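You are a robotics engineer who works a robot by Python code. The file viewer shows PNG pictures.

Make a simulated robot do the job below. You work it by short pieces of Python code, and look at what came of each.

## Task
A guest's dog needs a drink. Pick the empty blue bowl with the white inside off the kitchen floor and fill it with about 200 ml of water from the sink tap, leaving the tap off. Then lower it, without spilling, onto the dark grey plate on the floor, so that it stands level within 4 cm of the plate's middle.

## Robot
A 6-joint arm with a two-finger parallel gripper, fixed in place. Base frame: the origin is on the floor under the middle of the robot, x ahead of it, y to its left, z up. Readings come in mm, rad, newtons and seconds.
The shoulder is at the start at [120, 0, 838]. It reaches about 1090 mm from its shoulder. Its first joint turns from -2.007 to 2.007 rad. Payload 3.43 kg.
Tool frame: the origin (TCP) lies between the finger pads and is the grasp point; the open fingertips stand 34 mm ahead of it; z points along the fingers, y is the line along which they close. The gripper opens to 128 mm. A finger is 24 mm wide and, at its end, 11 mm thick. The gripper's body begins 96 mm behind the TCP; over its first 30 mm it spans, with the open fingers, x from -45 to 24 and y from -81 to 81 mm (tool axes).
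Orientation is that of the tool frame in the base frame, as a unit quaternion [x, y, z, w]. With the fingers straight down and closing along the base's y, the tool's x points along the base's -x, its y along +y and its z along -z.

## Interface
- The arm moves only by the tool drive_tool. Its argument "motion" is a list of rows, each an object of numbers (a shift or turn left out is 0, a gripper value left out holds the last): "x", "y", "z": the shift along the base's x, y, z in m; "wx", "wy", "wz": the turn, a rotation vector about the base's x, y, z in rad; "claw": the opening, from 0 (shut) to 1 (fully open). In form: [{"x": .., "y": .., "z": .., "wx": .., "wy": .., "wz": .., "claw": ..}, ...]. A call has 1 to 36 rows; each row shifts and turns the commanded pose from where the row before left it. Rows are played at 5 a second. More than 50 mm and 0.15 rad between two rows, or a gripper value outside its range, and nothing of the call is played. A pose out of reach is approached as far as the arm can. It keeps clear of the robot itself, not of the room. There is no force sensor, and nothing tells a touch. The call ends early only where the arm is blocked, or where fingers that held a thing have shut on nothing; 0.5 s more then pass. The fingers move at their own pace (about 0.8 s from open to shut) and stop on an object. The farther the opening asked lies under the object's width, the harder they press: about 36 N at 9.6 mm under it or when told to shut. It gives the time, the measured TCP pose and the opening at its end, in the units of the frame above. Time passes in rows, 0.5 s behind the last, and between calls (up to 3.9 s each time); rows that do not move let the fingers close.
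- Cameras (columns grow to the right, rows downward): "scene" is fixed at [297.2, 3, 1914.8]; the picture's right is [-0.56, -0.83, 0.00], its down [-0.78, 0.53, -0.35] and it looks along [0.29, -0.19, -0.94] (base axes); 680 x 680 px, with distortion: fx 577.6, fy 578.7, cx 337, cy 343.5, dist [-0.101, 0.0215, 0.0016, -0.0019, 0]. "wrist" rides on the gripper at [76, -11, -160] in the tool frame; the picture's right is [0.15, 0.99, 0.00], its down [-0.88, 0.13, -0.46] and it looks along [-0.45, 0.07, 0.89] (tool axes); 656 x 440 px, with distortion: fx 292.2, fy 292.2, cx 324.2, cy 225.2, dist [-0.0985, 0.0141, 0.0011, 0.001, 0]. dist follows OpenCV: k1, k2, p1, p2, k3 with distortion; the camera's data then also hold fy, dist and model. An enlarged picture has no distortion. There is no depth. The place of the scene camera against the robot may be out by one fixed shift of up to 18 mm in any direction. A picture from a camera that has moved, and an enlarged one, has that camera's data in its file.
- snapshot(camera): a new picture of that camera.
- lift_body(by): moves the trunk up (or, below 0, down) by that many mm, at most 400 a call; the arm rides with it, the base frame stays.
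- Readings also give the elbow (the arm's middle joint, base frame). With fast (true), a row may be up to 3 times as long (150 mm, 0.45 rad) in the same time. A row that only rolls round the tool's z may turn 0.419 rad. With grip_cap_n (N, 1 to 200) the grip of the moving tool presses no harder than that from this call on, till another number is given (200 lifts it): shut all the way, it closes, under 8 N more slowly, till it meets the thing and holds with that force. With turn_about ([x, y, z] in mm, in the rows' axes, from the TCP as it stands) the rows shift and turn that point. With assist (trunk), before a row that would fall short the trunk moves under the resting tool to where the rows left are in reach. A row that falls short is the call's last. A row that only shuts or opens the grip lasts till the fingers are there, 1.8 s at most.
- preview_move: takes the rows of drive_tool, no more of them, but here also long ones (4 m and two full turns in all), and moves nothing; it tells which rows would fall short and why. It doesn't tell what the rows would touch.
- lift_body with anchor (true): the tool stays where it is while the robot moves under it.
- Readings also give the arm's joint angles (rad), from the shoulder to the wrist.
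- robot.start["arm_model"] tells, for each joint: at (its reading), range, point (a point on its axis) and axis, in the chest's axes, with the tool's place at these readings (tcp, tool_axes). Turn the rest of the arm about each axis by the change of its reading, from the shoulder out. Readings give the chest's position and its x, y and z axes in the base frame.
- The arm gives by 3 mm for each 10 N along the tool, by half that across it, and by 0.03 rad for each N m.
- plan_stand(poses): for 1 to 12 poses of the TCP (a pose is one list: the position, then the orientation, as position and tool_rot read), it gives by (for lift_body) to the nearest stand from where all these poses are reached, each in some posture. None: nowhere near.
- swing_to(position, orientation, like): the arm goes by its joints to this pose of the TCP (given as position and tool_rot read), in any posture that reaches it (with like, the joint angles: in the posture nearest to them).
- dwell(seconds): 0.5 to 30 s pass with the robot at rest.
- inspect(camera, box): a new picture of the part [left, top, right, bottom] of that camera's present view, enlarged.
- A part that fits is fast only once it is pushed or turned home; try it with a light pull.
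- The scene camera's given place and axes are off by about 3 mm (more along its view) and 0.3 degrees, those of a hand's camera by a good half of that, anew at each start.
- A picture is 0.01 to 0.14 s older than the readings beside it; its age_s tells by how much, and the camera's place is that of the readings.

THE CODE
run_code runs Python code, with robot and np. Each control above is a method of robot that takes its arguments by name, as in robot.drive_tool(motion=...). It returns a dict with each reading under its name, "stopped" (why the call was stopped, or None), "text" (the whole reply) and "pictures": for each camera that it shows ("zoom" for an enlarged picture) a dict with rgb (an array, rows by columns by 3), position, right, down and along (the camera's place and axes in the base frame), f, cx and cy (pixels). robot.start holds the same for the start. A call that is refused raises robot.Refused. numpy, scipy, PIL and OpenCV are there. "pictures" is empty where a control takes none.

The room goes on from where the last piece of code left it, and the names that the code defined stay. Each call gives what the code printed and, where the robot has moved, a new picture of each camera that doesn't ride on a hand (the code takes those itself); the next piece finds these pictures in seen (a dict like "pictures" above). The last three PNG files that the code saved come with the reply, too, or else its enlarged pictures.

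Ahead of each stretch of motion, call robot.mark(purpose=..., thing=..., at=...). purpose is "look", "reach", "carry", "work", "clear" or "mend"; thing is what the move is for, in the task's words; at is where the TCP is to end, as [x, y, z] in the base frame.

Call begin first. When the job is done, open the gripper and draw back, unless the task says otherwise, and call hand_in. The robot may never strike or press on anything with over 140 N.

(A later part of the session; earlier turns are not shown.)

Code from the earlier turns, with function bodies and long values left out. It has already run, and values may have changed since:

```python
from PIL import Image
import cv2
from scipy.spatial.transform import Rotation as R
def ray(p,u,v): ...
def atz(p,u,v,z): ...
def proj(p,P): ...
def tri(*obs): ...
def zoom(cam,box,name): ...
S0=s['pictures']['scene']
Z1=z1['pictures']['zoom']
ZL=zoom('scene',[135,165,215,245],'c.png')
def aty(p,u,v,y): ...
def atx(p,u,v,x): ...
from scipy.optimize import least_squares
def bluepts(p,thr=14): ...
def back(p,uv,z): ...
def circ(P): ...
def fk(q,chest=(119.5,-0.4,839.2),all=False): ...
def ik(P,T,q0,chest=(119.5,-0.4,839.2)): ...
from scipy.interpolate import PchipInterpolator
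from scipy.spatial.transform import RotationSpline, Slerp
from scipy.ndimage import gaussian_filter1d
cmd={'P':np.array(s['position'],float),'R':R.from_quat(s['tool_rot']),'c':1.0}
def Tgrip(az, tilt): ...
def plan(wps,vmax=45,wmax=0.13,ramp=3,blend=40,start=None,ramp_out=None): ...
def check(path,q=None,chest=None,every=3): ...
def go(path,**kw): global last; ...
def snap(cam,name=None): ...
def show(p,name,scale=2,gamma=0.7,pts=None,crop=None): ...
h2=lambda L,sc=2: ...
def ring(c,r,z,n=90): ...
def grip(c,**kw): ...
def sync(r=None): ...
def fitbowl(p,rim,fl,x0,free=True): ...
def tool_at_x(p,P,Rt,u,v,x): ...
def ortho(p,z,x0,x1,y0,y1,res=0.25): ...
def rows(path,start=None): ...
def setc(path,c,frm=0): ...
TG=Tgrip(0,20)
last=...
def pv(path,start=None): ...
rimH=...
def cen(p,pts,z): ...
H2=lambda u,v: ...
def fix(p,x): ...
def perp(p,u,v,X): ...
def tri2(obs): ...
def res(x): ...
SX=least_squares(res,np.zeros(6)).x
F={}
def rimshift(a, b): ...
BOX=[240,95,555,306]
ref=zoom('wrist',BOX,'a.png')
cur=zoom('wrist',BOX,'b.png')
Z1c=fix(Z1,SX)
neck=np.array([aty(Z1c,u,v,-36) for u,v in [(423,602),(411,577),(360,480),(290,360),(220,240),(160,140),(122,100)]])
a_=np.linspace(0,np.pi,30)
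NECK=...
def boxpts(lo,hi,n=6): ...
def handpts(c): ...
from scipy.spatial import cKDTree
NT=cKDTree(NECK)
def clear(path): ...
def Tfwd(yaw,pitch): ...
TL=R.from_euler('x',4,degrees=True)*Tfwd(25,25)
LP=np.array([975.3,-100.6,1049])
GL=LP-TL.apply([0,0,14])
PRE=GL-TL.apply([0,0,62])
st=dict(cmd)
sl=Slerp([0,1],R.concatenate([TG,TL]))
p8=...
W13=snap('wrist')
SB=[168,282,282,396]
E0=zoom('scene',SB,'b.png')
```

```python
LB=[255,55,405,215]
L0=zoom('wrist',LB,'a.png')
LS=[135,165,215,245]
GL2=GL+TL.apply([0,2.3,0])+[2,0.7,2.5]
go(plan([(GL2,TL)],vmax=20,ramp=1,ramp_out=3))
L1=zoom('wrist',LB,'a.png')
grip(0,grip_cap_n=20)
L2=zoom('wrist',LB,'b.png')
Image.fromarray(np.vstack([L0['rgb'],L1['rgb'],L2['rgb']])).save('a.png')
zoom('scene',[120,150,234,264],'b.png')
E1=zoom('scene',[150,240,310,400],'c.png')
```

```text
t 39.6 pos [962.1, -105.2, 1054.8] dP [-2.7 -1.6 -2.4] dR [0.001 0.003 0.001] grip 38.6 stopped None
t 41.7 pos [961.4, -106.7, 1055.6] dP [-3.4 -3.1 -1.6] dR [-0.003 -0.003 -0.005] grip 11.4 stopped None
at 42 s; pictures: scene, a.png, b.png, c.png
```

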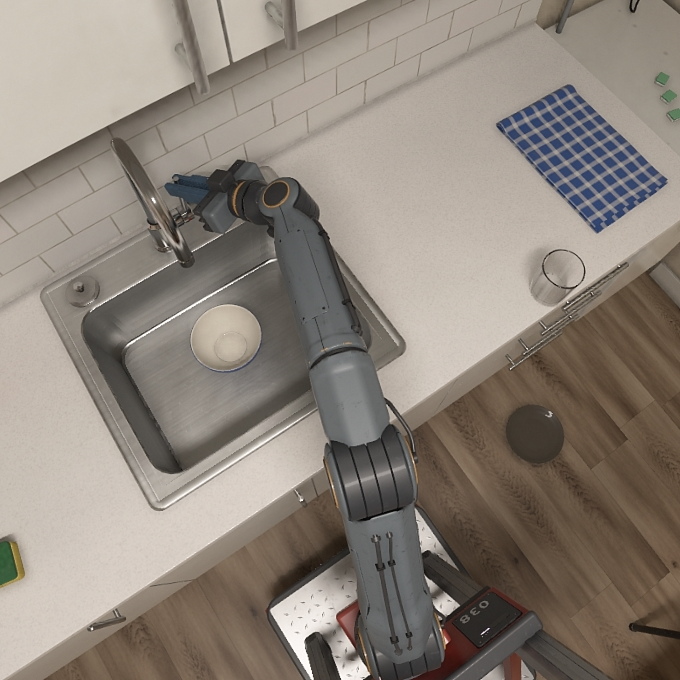

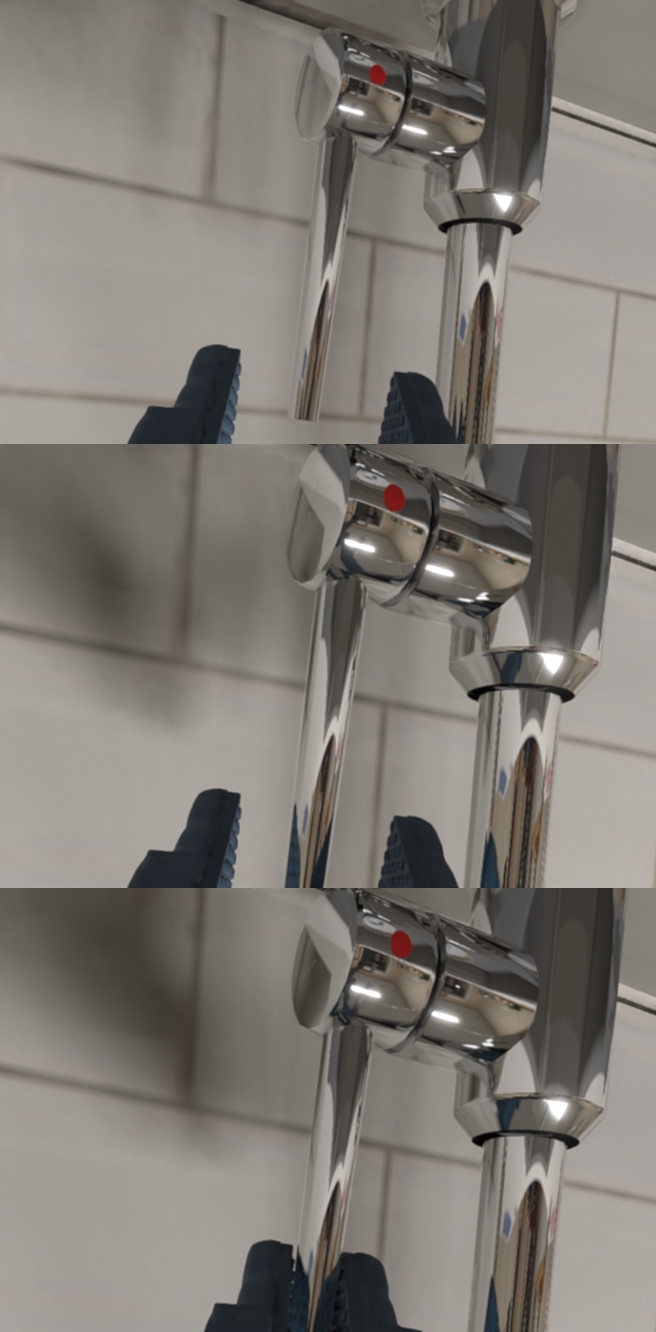

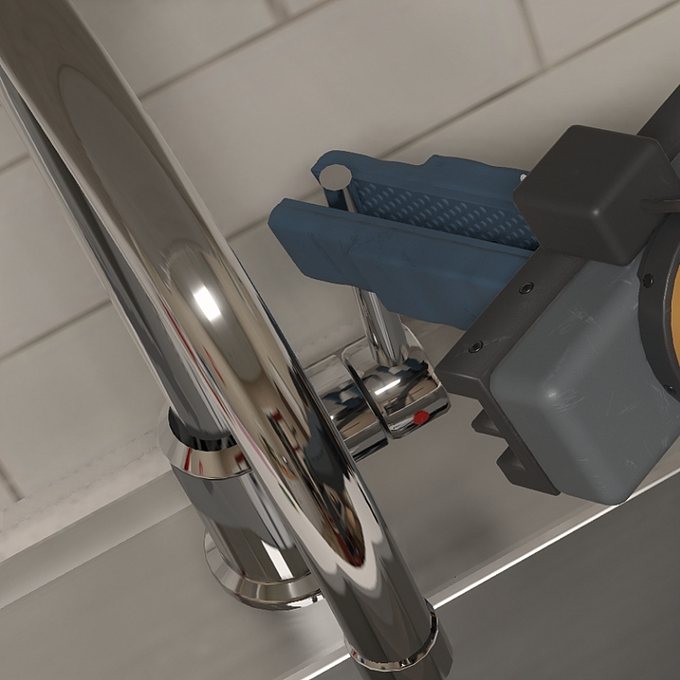

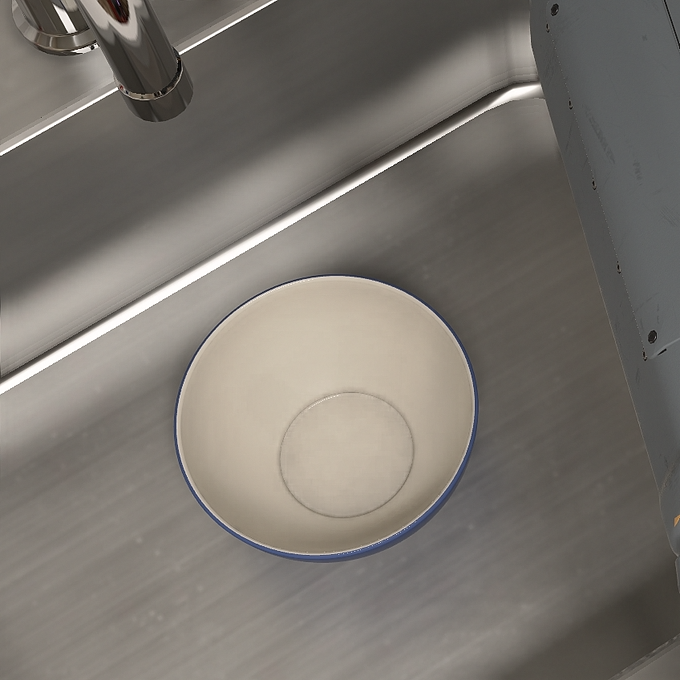

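```python
E0c=fix(E0,SX);EB=[150,240,310,400]
rimE=[(360,136),(280,150),(210,192),(160,255),(137,345),(155,425),(210,490),(280,522),(340,528),(420,512),(490,463),(540,392),(558,310),(540,238),(490,178),(430,147)]
flE=[(380,300),(330,313),(295,347),(283,393),(300,445),(335,469),(375,476),(430,458),(462,420),(471,380),(456,335),(420,307)]
print(circ(back(E0c,rimE,807)),circ(back(E0c,flE,747)),fitbowl(E0c,rimE,flE,[775,-36,741]))
CB=circ(back(E0c,rimE,807))[:2];CBf=circ(back(E0c,flE,747))[:2];ZF0=741
rin=PchipInterpolator([6,8,14,22,30,34,42,50,58,66],[34.7,37.5,45.5,54,60.2,62.8,67,69.9,71.7,72.3])
zs=np.arange(6,60,0.25);Vs=np.r_[0,np.cumsum(np.pi*rin(zs[:-1]+.125)**2*.25)]/1000
print({int(v):round(float(np.interp(v,Vs,zs)),1) for v in (25,50,100,150,200,250)})
E1c=fix(E1,SX)
from scipy.ndimage import map_coordinates, gaussian_filter
ang=np.radians(np.r_[-95:-14:3,15:96:3])
def ctr(z): return CBf+(CB-CBf)*(z-6)/60
UV=np.array([proj(E1c,np.c_[ctr(z)[0]+rin(z)*np.cos(ang),ctr(z)[1]+rin(z)*np.sin(ang),np.full(len(ang),ZF0+z)]) for z in zs])
SL=np.array([proj(E1c,np.linspace([784,-36+dy,1060],[782,-36+dy,960],60)) for dy in np.arange(-20,20.1,.5)])
def diffimg(p,refp):
    a=gaussian_filter(p['rgb'].astype(float),(.8,.8,0));b=gaussian_filter(refp['rgb'].astype(float),(.8,.8,0))
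    g=np.median((a[450:660,20:160]/b[450:660,20:160]).reshape(-1,3),0);return a/g-b
def samp(D,U): return np.stack([map_coordinates(D[...,k],[U[...,1],U[...,0]],order=1) for k in range(3)],-1)
def meas(p):
    D=diffimg(p,E1)
    s_=np.linalg.norm(samp(D,SL),axis=2).mean(1);stream=s_[20:-20].max()-np.median(np.r_[s_[:12],s_[-12:]])
    prof=np.median(samp(D,UV),1);st_=np.linalg.norm(prof[:-8]-prof[8:],axis=1)
    i=st_.argmax();return dict(stream=round(float(stream),1),z=float(zs[i+4]),V=round(float(Vs[i+4])),step=round(float(st_[i]),1),noise=round(float(np.median(st_)),2))
def look(): return robot.inspect(camera='scene',box=EB)['pictures']['zoom']
import time
t0=time.time();p=look();print(meas(p),time.time()-t0)
show(E1,'a.png',scale=1,gamma=1,pts=[(SL[40],(255,0,0)),(UV[100],(0,0,255)),(proj(E1c,[785,-36,747]),(255,0,0))])
PIV=np.array([973.5,-88,962.]);OFF=np.array([2.7,1.6,2.4])
def lev(deg):
    Rr=R.from_euler('x',deg,degrees=True);return (PIV+OFF+Rr.apply(GL2-OFF-PIV),Rr*TL,0)
pp=[lev(a) for a in range(3,33,3)];check(pp);clear(pp);pv(pp)
```

```text
[775.361 -36.801  73.312   0.39 ] [775.286 -36.597  34.442   0.192] (array([778.821, -37.054, 732.294,   0.001,   0.006]), np.float64(0.32274110336405776))
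{25: 11.4, 50: 15.4, 100: 21.6, 150: 26.7, 200: 31.2, 250: 35.3}
{'stream': 0.0, 'z': 35.5, 'V': 253, 'step': 0.4, 'noise': 0.16} 0.5298411846160889
0 [ 965. -108. 1056.] [ 0.33  0.55  1.18  1.2   0.81 -1.31] err 0.0 elbow [ 360.  -82. 1177.] wrist [ 759. -217. 1150.]
3 [ 965. -122. 1052.] [ 0.36  0.58  1.19  1.33  0.87 -1.31] err 0.0 elbow [ 366.  -95. 1168.] wrist [ 759. -244. 1127.]
6 [ 965. -136. 1045.] [ 0.4   0.61  1.2   1.47  0.94 -1.3 ] err 0.0 elbow [ 373. -106. 1159.] wrist [ 759. -268. 1100.]
9 [ 965. -148. 1036.] [ 0.42  0.65  1.21  1.59  1.   -1.29] err 0.0 elbow [ 380. -117. 1150.] wrist [ 759. -287. 1070.]
clear (neck,counter,wall) [(34, 91, 33), (38, 85, 33), (41, 78, 33), (45, 71, 33), (49, 65, 33), (52, 58, 33), (56, 51, 33), (59, 44, 33), (62, 39, 33), (66, 33, 33)]
10 every row is in reach
at 42 s; pictures: scene, a.png
```

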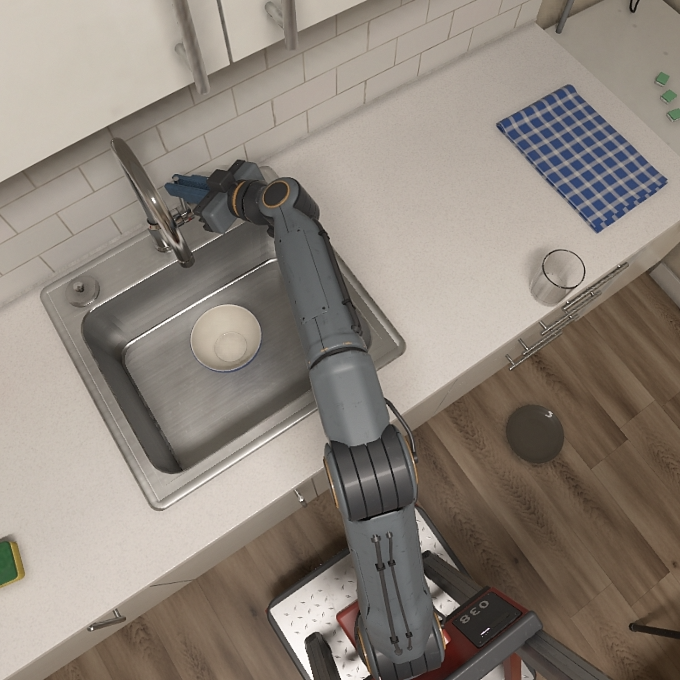

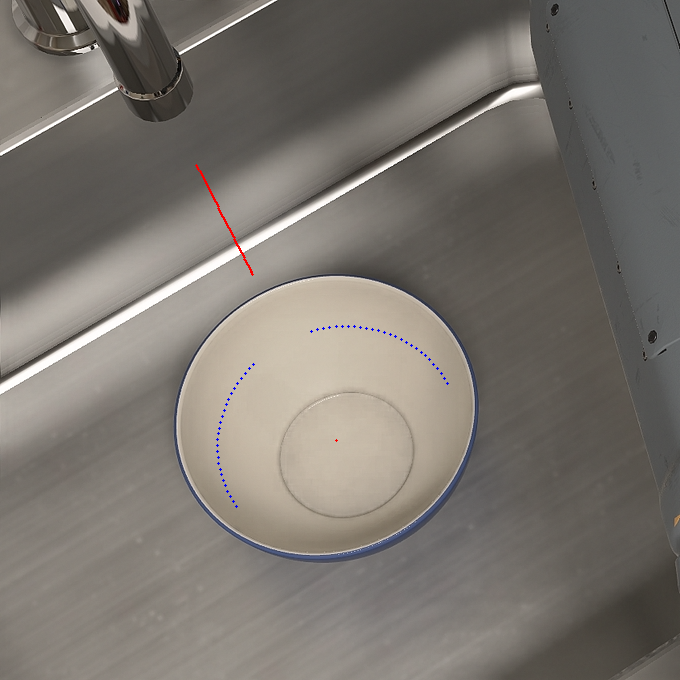

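```python
from scipy.signal import find_peaks
def meas(p):
    D=diffimg(p,E1)
    s_=np.linalg.norm(samp(D,SL),axis=2).mean(1);stream=s_[20:-20].max()-np.median(np.r_[s_[:12],s_[-12:]])
    prof=np.median(samp(D,UV),1);st_=np.linalg.norm(prof[:-8]-prof[8:],axis=1)
    sm=gaussian_filter1d(st_,1.5);pk=find_peaks(np.r_[0,sm,0],height=max(2.5,.45*sm.max()))[0]-1
    i=pk[-1] if len(pk) else sm.argmax()
    return dict(stream=round(float(stream),1),z=float(zs[i+4]),V=round(float(Vs[i+4]),1),step=round(float(st_[i]),1),noise=round(float(np.median(st_)),2),ok=bool(len(pk)))
robot.mark(purpose='work',thing='sink tap',at=lev(10)[0].round(0).tolist())
LOG=[];deg=0
def obs():
    p=look();m=meas(p);m['t']=last['t'];m['deg']=deg;LOG.append((m,p));print(m);return m
def shut():
    global deg
    n=max(1,int(np.ceil((deg+0.7)/7)));go([lev(a) for a in np.linspace(deg,-0.7,n+1)[1:]]);deg=-0.7
flow=False
try:
    while deg<27:
        deg+=3;go([lev(deg)]);m=obs()
        if m['stream']>4 or m['ok']: flow=True;break
        if last['stopped'] or np.linalg.norm(np.array(last['position'])-cmd['P']+OFF)>5.5: print('resists');break
    if flow:
        t0=last['t'];seg=[]
        while last['t']-t0<45:
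            last=robot.dwell(seconds=0.5);m=obs()
            if m['ok']: seg.append((m['t'],m['V']))
            elif last['t']-t0>5: print('no level');break
            if m['ok'] and m['V']>=192: break
            if len(seg)>=2:
                A=np.array(seg[-8:]);q=np.polyfit(A[:,0],A[:,1],1)[0];dt=A[-1,0]-A[-2,0]
                if m['V']+q*(0.4+dt*0.6)>=200: break
                if A[-1,0]-A[0,0]>=1.4 and q<8 and m['V']<100 and deg<27:
                    if q<0.3: print('stall');break
                    deg+=2.5;go([lev(deg)]);seg=[]
finally:
    if flow: shut()
m=obs()
L3=zoom('wrist',LB,'b.png')
sel=[LOG[i][1]['rgb'][80:580,100:520] for i in np.linspace(0,len(LOG)-1,6).round().astype(int)]
Image.fromarray(np.vstack([np.hstack(sel[:3]),np.hstack(sel[3:])])).save('a.png')
E2=zoom('scene',SB,'c.png')
```

```text
t 42.8 pos [961.5, -107.1, 1055.2] dP [-3.3  1.3 -0.9] dR [-0.016 -0.007  0.007] grip 12.0 stopped None
{'stream': -0.3, 'z': 36.0, 'V': 259.0, 'step': 0.5, 'noise': 0.21, 'ok': False, 't': 42.8, 'deg': 3}
t 43.7 pos [963.5, -107.1, 1053.8] dP [-1.3  6.1 -1.1] dR [-0.015 -0.008  0.01 ] grip 13.5 stopped None
{'stream': -0.3, 'z': 9.75, 'V': 16.4, 'step': 0.5, 'noise': 0.25, 'ok': False, 't': 43.7, 'deg': 6}
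resists
{'stream': -0.2, 'z': 9.75, 'V': 16.4, 'step': 0.7, 'noise': 0.27, 'ok': False, 't': 43.7, 'deg': 6}
at 44 s; pictures: scene, b.png, a.png, c.png
```

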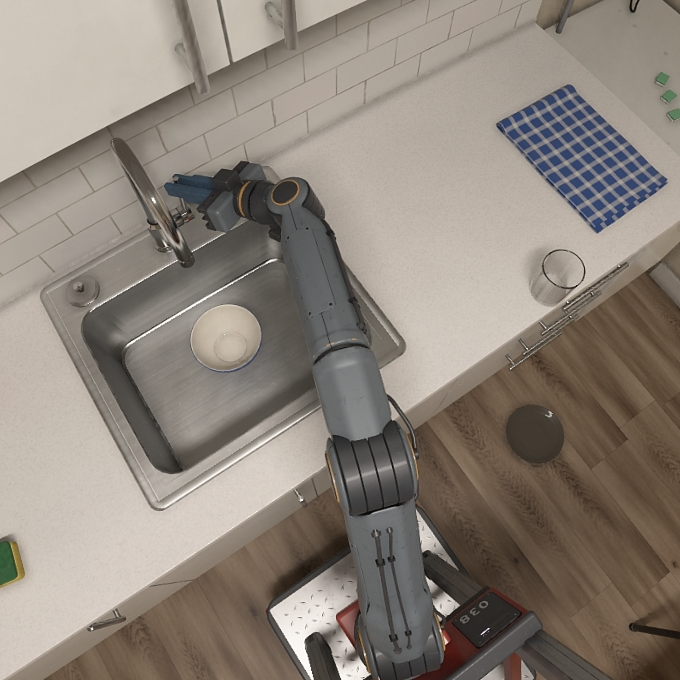

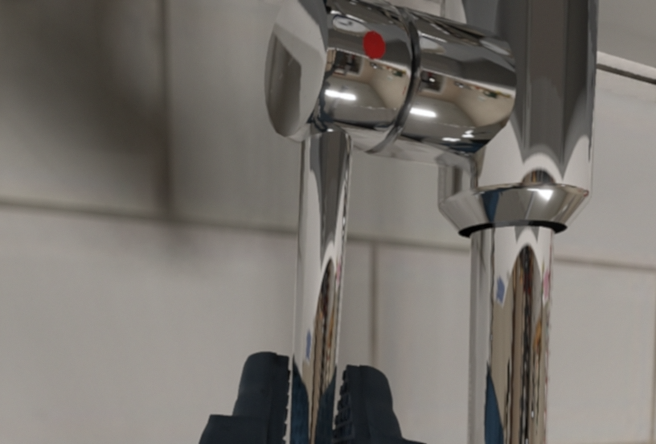

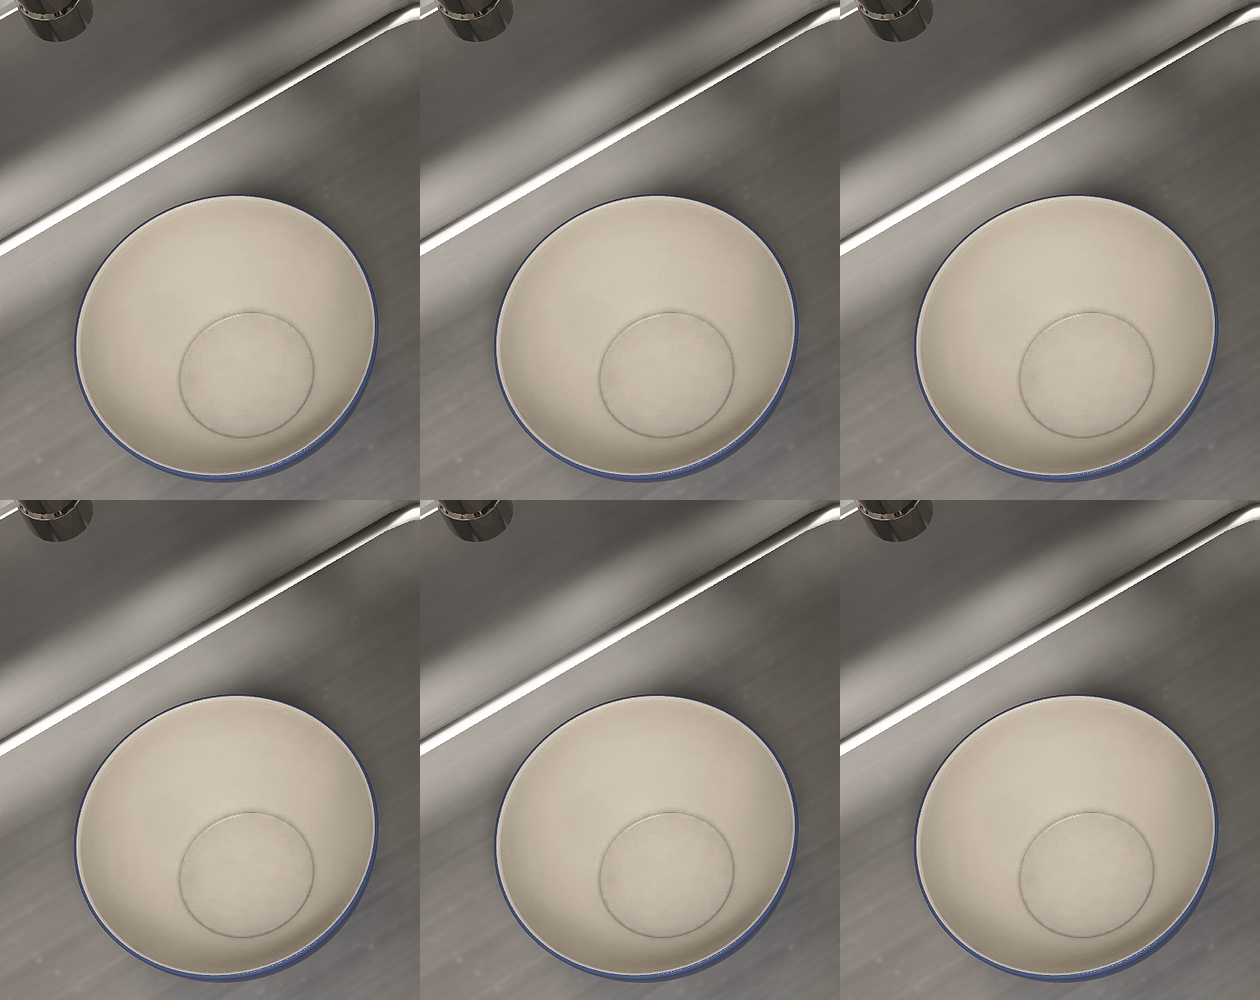

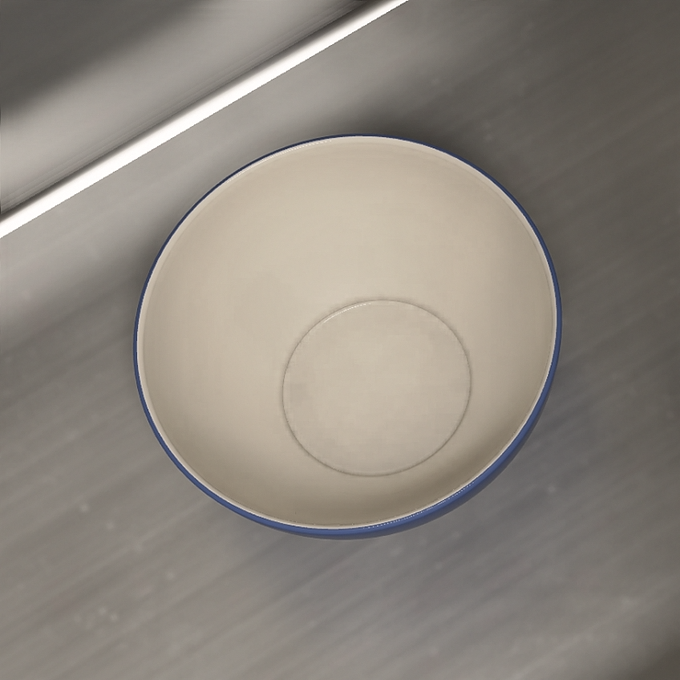

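```python
ZL2=zoom('scene',LS,'b.png')
a=np.hstack([ZL['rgb'],ZL2['rgb']]).copy()
for o in (0,680):
    cv2.circle(a,(346+o,119),2,(255,0,0),-1);cv2.circle(a,(469+o,463),2,(0,255,0),-1)
Image.fromarray(a).save('b.png')
```

```text
at 44 s; pictures: b.png
```

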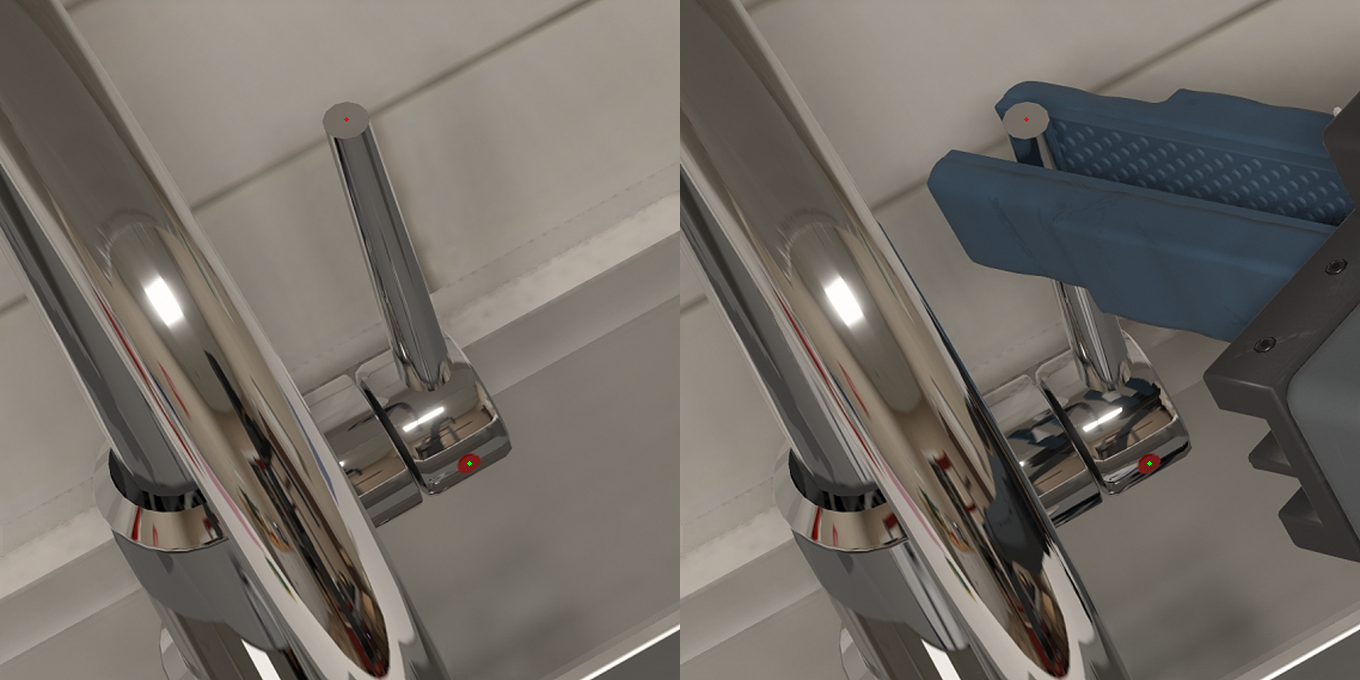

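```python
P0=GL2+[0.8,-1.5,0]
def lev(deg):
    Rr=R.from_euler('y',-deg,degrees=True);return (PIV+OFF+Rr.apply(P0-OFF-PIV),Rr*TL,0)
pp=[lev(a) for a in range(3,33,3)];clear(pp);assert pv(pp)
robot.mark(purpose='work',thing='sink tap',at=lev(10)[0].round(0).tolist())
LOG=[];deg=0;flow=False
try:
    while deg<27:
        deg+=3;go([lev(deg)] if deg>3 else [lev(0.5),lev(3)]);m=obs()
        if m['stream']>4 or m['ok']: flow=True;break
        if last['stopped'] or np.linalg.norm(np.array(last['position'])-cmd['P']+OFF)>5.5: print('resists');break
        if deg==6:
            zt=robot.inspect(camera='scene',box=LS)['pictures']['zoom']['rgb'].astype(float)
            def red(a):
                v,u=np.nonzero((a[440:490,445:495,0]-a[440:490,445:495,1])>60);return np.array([u.mean(),v.mean()])
            mv=red(zt)-red(ZL2['rgb'].astype(float));print('dot moved',mv)
            if np.linalg.norm(mv)<1: print('lever not following');break
    if flow:
        t0=last['t'];seg=[]
        while last['t']-t0<45:
            last=robot.dwell(seconds=0.5);m=obs()
            if m['ok']: seg.append((m['t'],m['V']))
            elif last['t']-t0>5: print('no level');break
            if m['ok'] and m['V']>=192: break
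            if len(seg)>=2:
                A=np.array(seg[-8:]);q=np.polyfit(A[:,0],A[:,1],1)[0];dt=A[-1,0]-A[-2,0]
                if m['V']+q*(0.4+dt*0.6)>=200: break
                if A[-1,0]-A[0,0]>=1.4 and q<8 and m['V']<100 and deg<27:
                    if q<0.3 and last['t']-t0>5: print('stall');break
                    deg+=2.5;go([lev(deg)]);seg=[]
finally:
    if flow: shut()
m=obs()
L3=zoom('scene',LS,'b.png')
sel=[LOG[i][1]['rgb'][80:580,100:520] for i in np.linspace(0,len(LOG)-1,6).round().astype(int)]
Image.fromarray(np.vstack([np.hstack(sel[:3]),np.hstack(sel[3:])])).save('a.png')
E2=zoom('scene',SB,'c.png')
```

```text
clear (neck,counter,wall) [(31, 89, 37), (29, 80, 42), (29, 72, 47), (28, 63, 51), (29, 55, 56), (30, 48, 61), (31, 40, 66), (33, 37, 71), (35, 37, 74), (37, 37, 78)]
10 every row is in reach
t 44.8 pos [959.2, -107.6, 1054.0] dP [-1.6 -2.5 -2.5] dR [ 0.006 -0.001 -0.003] grip 11.1 stopped None
{'stream': -0.2, 'z': 15.25, 'V': 49.3, 'step': 0.6, 'noise': 0.19, 'ok': False, 't': 44.8, 'deg': 3}
t 45.4 pos [953.8, -106.9, 1053.0] dP [-2.2 -1.8 -2.6] dR [ 0.007 -0.004 -0.002] grip 11.1 stopped None
{'stream': 9.5, 'z': 12.75, 'V': 33.0, 'step': 0.6, 'noise': 0.21, 'ok': False, 't': 45.4, 'deg': 6}
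{'stream': 21.1, 'z': 7.5, 'V': 6.0, 'step': 2.0, 'noise': 0.23, 'ok': False, 't': 46.1, 'deg': 6}
{'stream': 25.8, 'z': 8.75, 'V': 11.6, 'step': 2.0, 'noise': 0.22, 'ok': False, 't': 46.9, 'deg': 6}
{'stream': 11.1, 'z': 8.75, 'V': 11.6, 'step': 102.7, 'noise': 0.24, 'ok': True, 't': 47.6, 'deg': 6}
{'stream': 18.2, 'z': 10.0, 'V': 17.7, 'step': 103.4, 'noise': 0.25, 'ok': True, 't': 48.3, 'deg': 6}
{'stream': 13.5, 'z': 11.0, 'V': 23.0, 'step': 103.6, 'noise': 0.28, 'ok': True, 't': 49.0, 'deg': 6}
{'stream': 21.1, 'z': 11.5, 'V': 25.7, 'step': 100.2, 'noise': 0.24, 'ok': True, 't': 49.8, 'deg': 6}
t 50.6 pos [952.2, -107.3, 1052.6] dP [ 0.2 -2.2 -2. ] dR [0.006 0.001 0.001] grip 11.1 stopped None
{'stream': 14.3, 'z': 13.75, 'V': 39.3, 'step': 97.2, 'noise': 0.31, 'ok': True, 't': 51.1, 'deg': 8.5}
{'stream': 12.1, 'z': 14.75, 'V': 45.9, 'step': 97.9, 'noise': 0.32, 'ok': True, 't': 51.9, 'deg': 8.5}
{'stream': 22.7, 'z': 16.0, 'V': 54.6, 'step': 101.9, 'noise': 0.31, 'ok': True, 't': 52.6, 'deg': 8.5}
{'stream': 13.4, 'z': 17.5, 'V': 65.8, 'step': 96.0, 'noise': 0.34, 'ok': True, 't': 53.3, 'deg': 8.5}
{'stream': 11.1, 'z': 18.5, 'V': 73.6, 'step': 99.7, 'noise': 0.34, 'ok': True, 't': 54.1, 'deg': 8.5}
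{'stream': 20.3, 'z': 19.5, 'V': 81.8, 'step': 97.8, 'noise': 0.4, 'ok': True, 't': 54.8, 'deg': 8.5}
{'stream': 19.8, 'z': 19.75, 'V': 83.9, 'step': 98.5, 'noise': 0.33, 'ok': True, 't': 55.6, 'deg': 8.5}
{'stream': 28.2, 'z': 20.75, 'V': 92.5, 'step': 94.7, 'noise': 0.39, 'ok': True, 't': 56.3, 'deg': 8.5}
{'stream': 16.4, 'z': 22.75, 'V': 110.7, 'step': 95.5, 'noise': 0.36, 'ok': True, 't': 57.0, 'deg': 8.5}
{'stream': 11.2, 'z': 23.0, 'V': 113.1, 'step': 98.6, 'noise': 0.47, 'ok': True, 't': 58.0, 'deg': 8.5}
{'stream': 11.3, 'z': 23.5, 'V': 117.8, 'step': 94.1, 'noise': 0.48, 'ok': True, 't': 58.7, 'deg': 8.5}
{'stream': 11.3, 'z': 24.75, 'V': 130.1, 'step': 96.8, 'noise': 0.51, 'ok': True, 't': 59.4, 'deg': 8.5}
{'stream': 11.3, 'z': 26.25, 'V': 145.3, 'step': 91.7, 'noise': 0.51, 'ok': True, 't': 60.1, 'deg': 8.5}
{'stream': 11.4, 'z': 27.0, 'V': 153.2, 'step': 89.1, 'noise': 0.54, 'ok': True, 't': 60.9, 'deg': 8.5}
{'stream': 11.4, 'z': 28.0, 'V': 163.9, 'step': 96.2, 'noise': 0.49, 'ok': True, 't': 61.6, 'deg': 8.5}
{'stream': 11.5, 'z': 28.5, 'V': 169.4, 'step': 95.1, 'noise': 0.68, 'ok': True, 't': 62.4, 'deg': 8.5}
{'stream': 11.4, 'z': 29.0, 'V': 174.9, 'step': 92.9, 'noise': 0.68, 'ok': True, 't': 63.1, 'deg': 8.5}
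{'stream': 11.3, 'z': 30.0, 'V': 186.1, 'step': 95.0, 'noise': 0.63, 'ok': True, 't': 63.8, 'deg': 8.5}
{'stream': 11.4, 'z': 30.75, 'V': 194.8, 'step': 95.7, 'noise': 0.53, 'ok': True, 't': 64.5, 'deg': 8.5}
t 65.5 pos [962.2, -106.9, 1054.6] dP [-4.6 -1.8 -2.7] dR [-0.009  0.002  0.006] grip 11.1 stopped None
{'stream': 0.0, 'z': 31.25, 'V': 200.6, 'step': 88.6, 'noise': 0.41, 'ok': True, 't': 65.5, 'deg': -0.7}
at 66 s; pictures: scene, b.png, a.png, c.png
```

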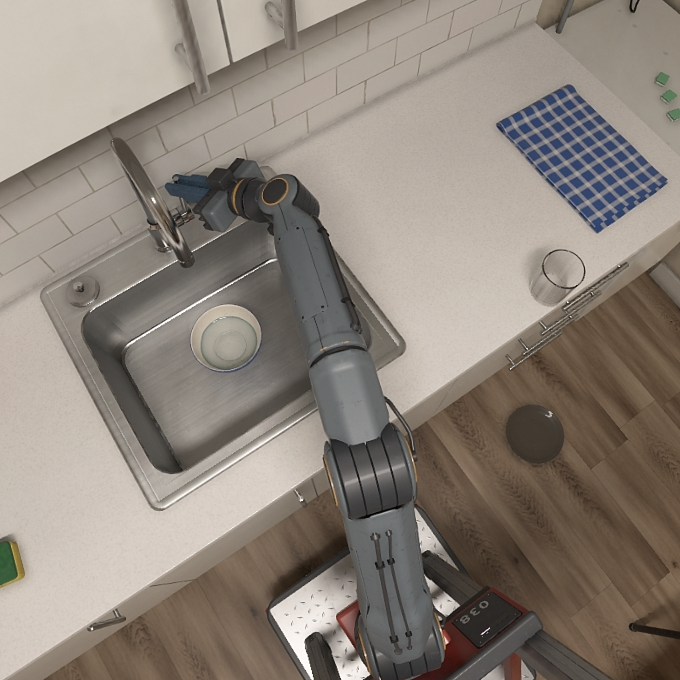

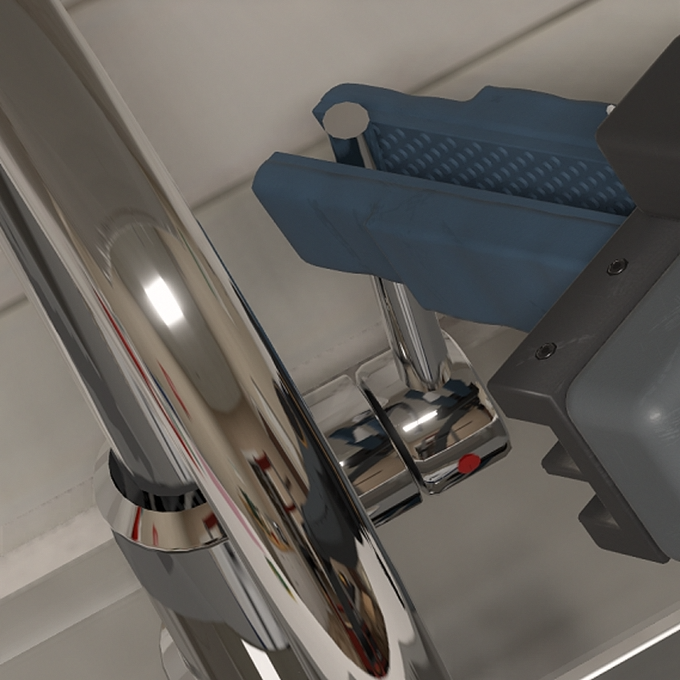

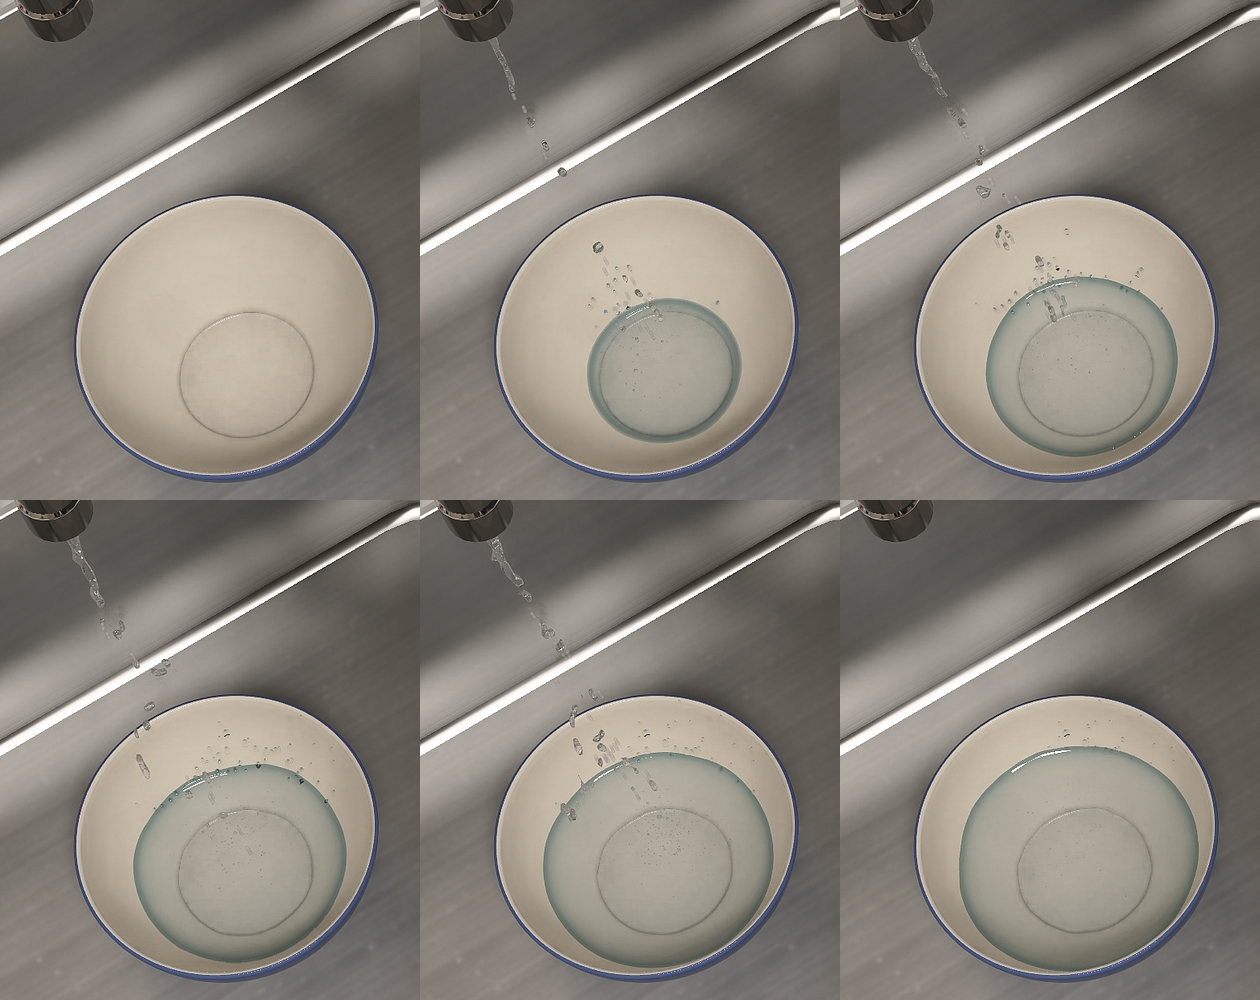

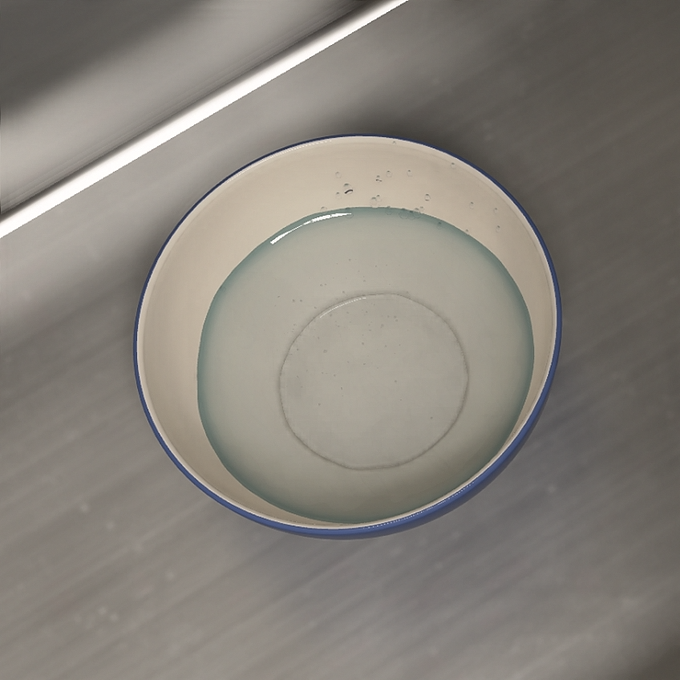

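```python
last=robot.dwell(seconds=1.5);m=obs()
def edgefit(p,refp,pc,z0):
    D=np.linalg.norm(diffimg(p,refp),axis=2);pts=[]
    for a in np.radians(np.arange(-150,151,4)):
        rr=np.arange(rin(z0)-7,rin(z0)+7,.1);c=ctr(z0)
        U=proj(pc,np.c_[c[0]+rr*np.cos(a),c[1]+rr*np.sin(a),np.full(len(rr),ZF0+z0)])
        g=np.gradient(gaussian_filter1d(map_coordinates(D,[U[:,1],U[:,0]],order=1),3));pts.append(U[g.argmin()])
    od=[ray(pc,u,v) for u,v in pts];o=od[0][0];d=np.array([x[1] for x in od])
    def f(x):
        Q=o+d*((ZF0+x[1]-o[2])/d[:,2])[:,None];return np.hypot(*(Q[:,:2]-ctr(x[1])).T)-x[0]
    r=least_squares(f,[float(rin(z0)),z0],loss='soft_l1',f_scale=.5);return r.x,np.median(abs(r.fun))
RZ=[]
for m_,p in LOG:
    if m_['ok']:
        x,e=edgefit(p,E1,E1c,m_['z']);RZ.append((m_['t'],*x));print(m_['t'],m_['z'],x,round(e,2),rin(x[1]).round(1))
RZ=np.array(RZ);E2=zoom('scene',SB,'c.png');xf,e=edgefit(E2,E0,E0c,31);print('final',xf,e)
pf=np.polyfit(RZ[:,2],RZ[:,1]**2,2)
for zb in (5,6,7): print(zb,np.pi*np.diff(np.polyval(np.polyint(pf),[zb,xf[1]]))/1000)
```

```text
{'stream': 0.1, 'z': 31.25, 'V': 200.6, 'step': 95.5, 'noise': 0.48, 'ok': True, 't': 67.1, 'deg': -0.7}
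47.6 8.75 [37.996 11.022] 0.2 41.7
48.3 10.0 [39.254 13.792] 0.23 45.3
49.0 11.0 [41.002 12.667] 0.25 43.8
49.8 11.5 [42.055 13.189] 0.13 44.5
51.1 13.75 [44.586 17.189] 0.38 49.2
51.9 14.75 [46.142 16.233] 0.16 48.1
52.6 16.0 [47.504 16.46 ] 0.2 48.4
53.3 17.5 [48.785 21.092] 0.3 53.2
54.1 18.5 [49.907 20.402] 0.31 52.5
54.8 19.5 [51.03  20.918] 0.18 53.0
55.6 19.75 [51.703 21.84 ] 0.2 53.9
56.3 20.75 [52.473 24.607] 0.33 56.2
57.0 22.75 [53.527 25.45 ] 0.3 56.9
58.0 23.0 [54.249 24.913] 0.3 56.5
58.7 23.5 [55.14 25.35] 0.26 56.8
59.4 24.75 [55.594 27.268] 0.14 58.2
60.1 26.25 [56.4   28.632] 0.39 59.2
60.9 27.0 [57.304 28.929] 0.58 59.4
61.6 28.0 [57.956 30.075] 0.22 60.3
62.4 28.5 [58.491 30.356] 0.2 60.4
63.1 29.0 [59.157 30.908] 0.47 60.8
63.8 30.0 [59.541 31.726] 0.21 61.4
64.5 30.75 [60.087 32.918] 0.25 62.1
65.5 31.25 [60.687 33.067] 0.38 62.2
67.1 31.25 [60.446 33.475] 0.18 62.5
final [60.509 32.98 ] 0.15013643261615783
5 [200.107]
6 [197.507]
7 [194.538]
at 67 s; pictures: scene, c.png
```

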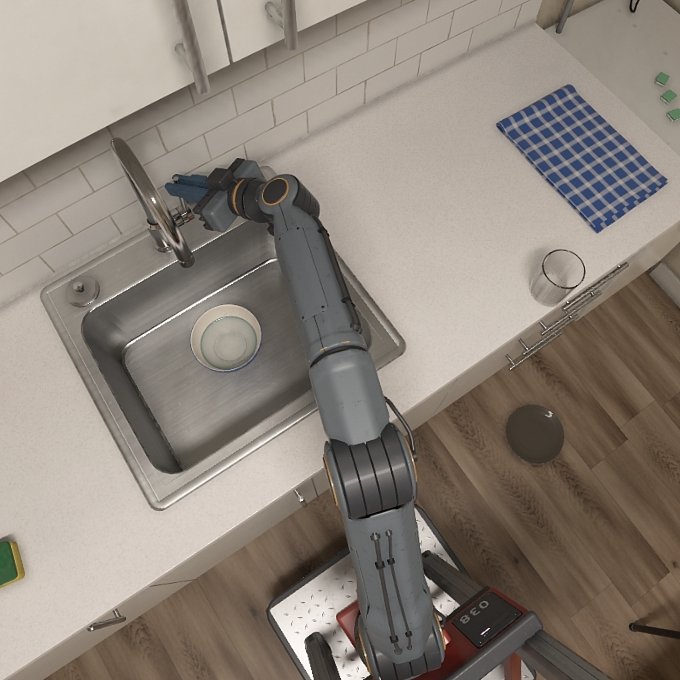

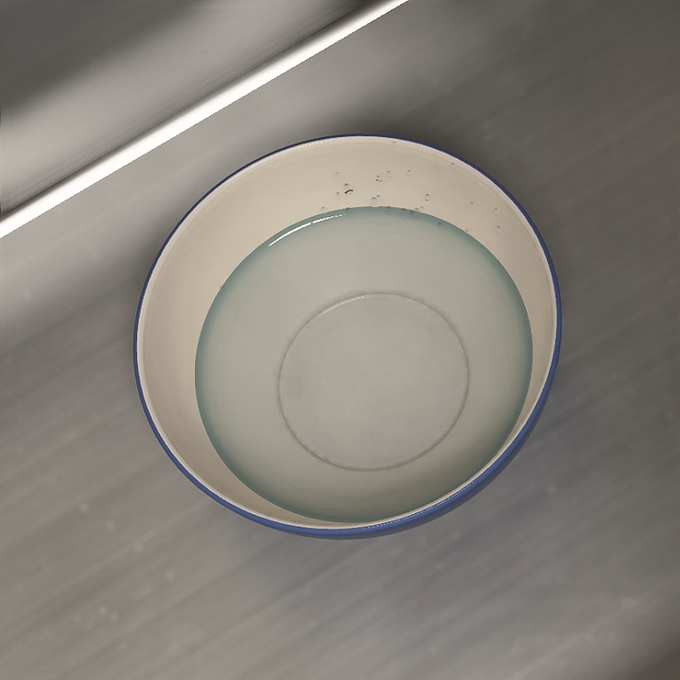

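```python
st=dict(cmd);st['c']=0.3
GS=np.array([702.3,-34.3,803.8])
p9=plan([(PRE+[2,0,2],TL),(PRE-TL.apply([0,0,35])+[0,-10,-8],sl(0.97)),((745,-165,1030),sl(0.5)),((693,-50,950),sl(0.03)),((690,-34.3,860),TG),(GS,TG)],vmax=38,wmax=0.14,ramp=2,ramp_out=5,blend=20,start=st)
clear(p9);assert pv(p9,st)
robot.mark(purpose='clear',thing='sink tap',at=cmd['P'].round(0).tolist())
grip(0.3,grip_cap_n=200)
if last['gripper_width']<30: last=robot.dwell(seconds=0.5)
assert last['gripper_width']>30
robot.mark(purpose='reach',thing='blue bowl with the white inside',at=GS.tolist())
go(p9)
Wg=zoom('wrist',BOX,'a.png')
show(Wg,'a.png',pts=[(rimH,(255,0,0))],gamma=.9)
ZL3=zoom('scene',LS,'b.png');a=ZL3['rgb'].copy();cv2.circle(a,(346,119),2,(255,0,0),-1);Image.fromarray(a).save('b.png')
print('glass',atz(fix(S0,SX),548,287,920),[atz(fix(S0,SX),564,269,zz) for zz in (1020,1050)],'stool leg',atz(fix(S0,SX),632,627,0))
```

```text
clear (neck,counter,wall) [(16, 103, 33), (30, 112, 53), (53, 121, 83), (62, 124, 114), (63, 116, 138), (65, 105, 161), (68, 95, 184), (73, 85, 201), (79, 79, 218), (85, 75, 235), (84, 74, 247), (74, 86, 254), (64, 102, 261), (56, 97, 268), (52, 92, 276), (51, 88, 285), (53, 81, 294), (61, 62, 301), (76, 29, 302), (94, 22, 301), (111, 18, 297), (115, 18, 294), (116, 17, 291), (117, 18, 290)]
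24 every row is in reach
t 67.9 pos [965.0, -106.6, 1054.2] dP [-1.8 -1.5 -3.1] dR [ 0.004  0.002 -0.002] grip 38.5 stopped None
t 73.1 pos [700.2, -36.0, 799.5] dP [-2.1 -1.7 -4.3] dR [-0.006 -0.001  0.002] grip 38.5 stopped None
glass [ 467.095 -599.664  920.   ] [array([ 459.972, -586.512, 1020.   ]), array([ 454.369, -566.457, 1050.   ])] stool leg [-413.983 -623.425    0.   ]
at 73 s; pictures: scene, a.png, b.png
```

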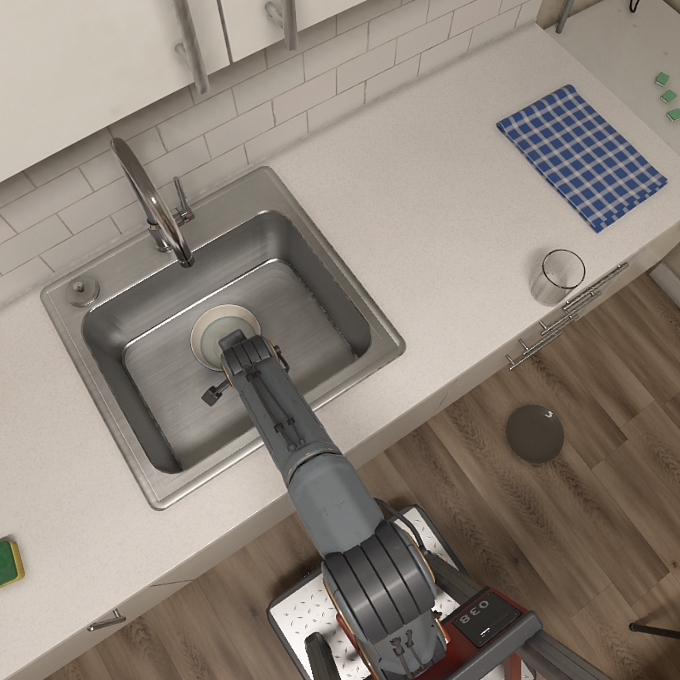

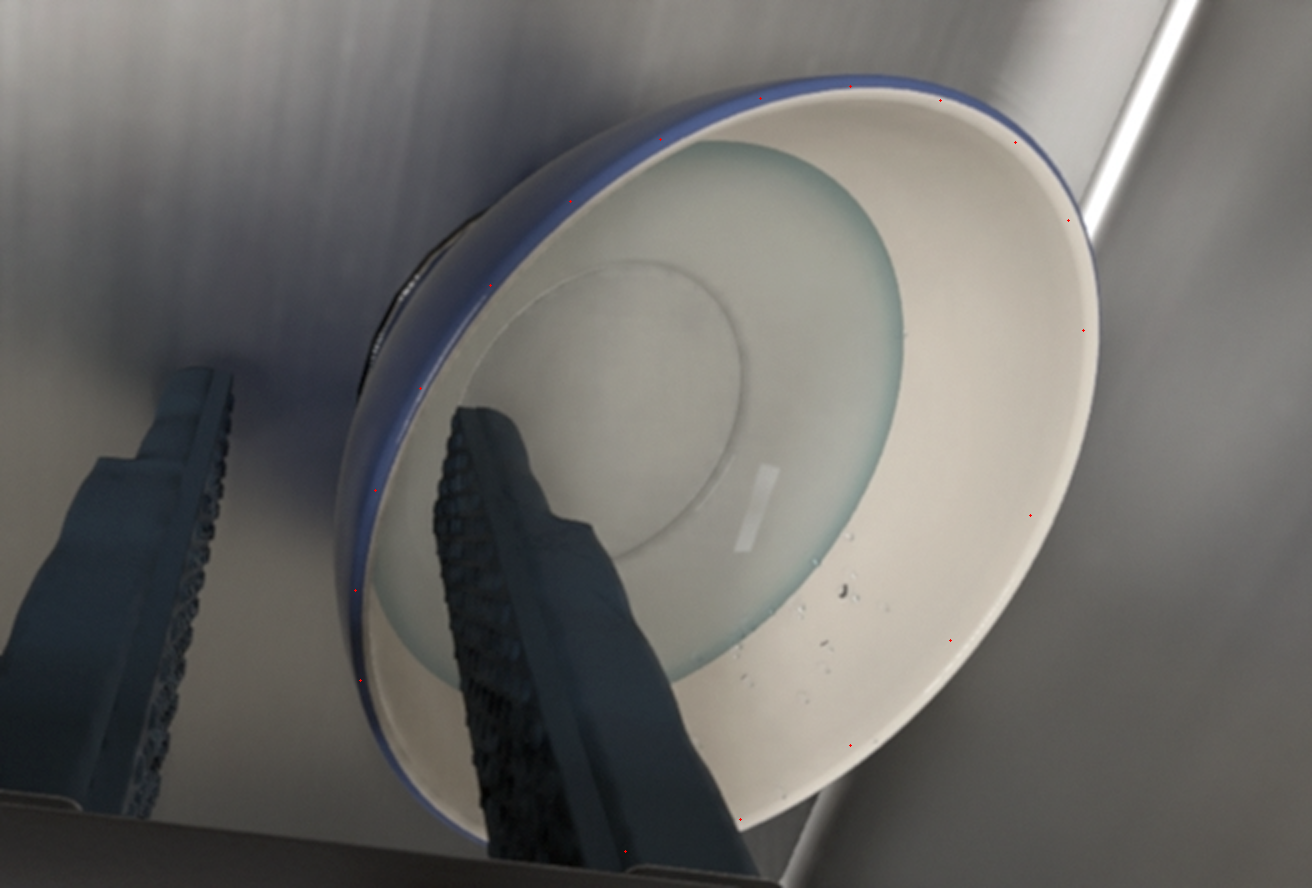

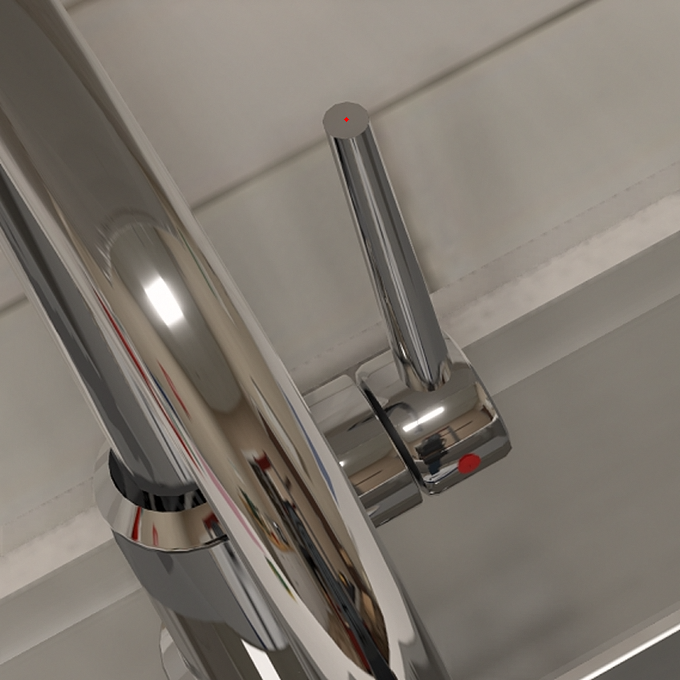

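```python
Pq=cmd['P']+[0.5,0,2.5]
go([(Pq,TG,0)]+[(Pq,TG,0)]*4)
Wg1=zoom('wrist',BOX,'a.png');show(Wg1,'a.png',pts=[(rimH,(255,0,0))],gamma=.9)
assert 9<last['gripper_width']<16
robot.mark(purpose='carry',thing='blue bowl with the white inside',at=[193,-692,72])
go(plan([(Pq+[-1,0,13],)],vmax=4,ramp=1))
Wg2=zoom('wrist',BOX,'b.png');show(Wg2,'b.png',pts=[(rimH,(255,0,0))],gamma=.9);print(rimshift(ref,Wg1),rimshift(ref,Wg2))
```

```text
t 74.2 pos [701.1, -35.3, 803.6] dP [-1.7 -1.  -2.7] dR [-0.005  0.001  0.003] grip 12.8 stopped None
t 75.7 pos [699.1, -35.2, 815.4] dP [-2.7 -0.9 -3.9] dR [ 0.001  0.002 -0.007] grip 12.8 stopped None
[np.float64(-0.25), np.float64(-1.5)] [np.float64(-0.35), np.float64(-1.54)]
at 76 s; pictures: scene, a.png, b.png
```

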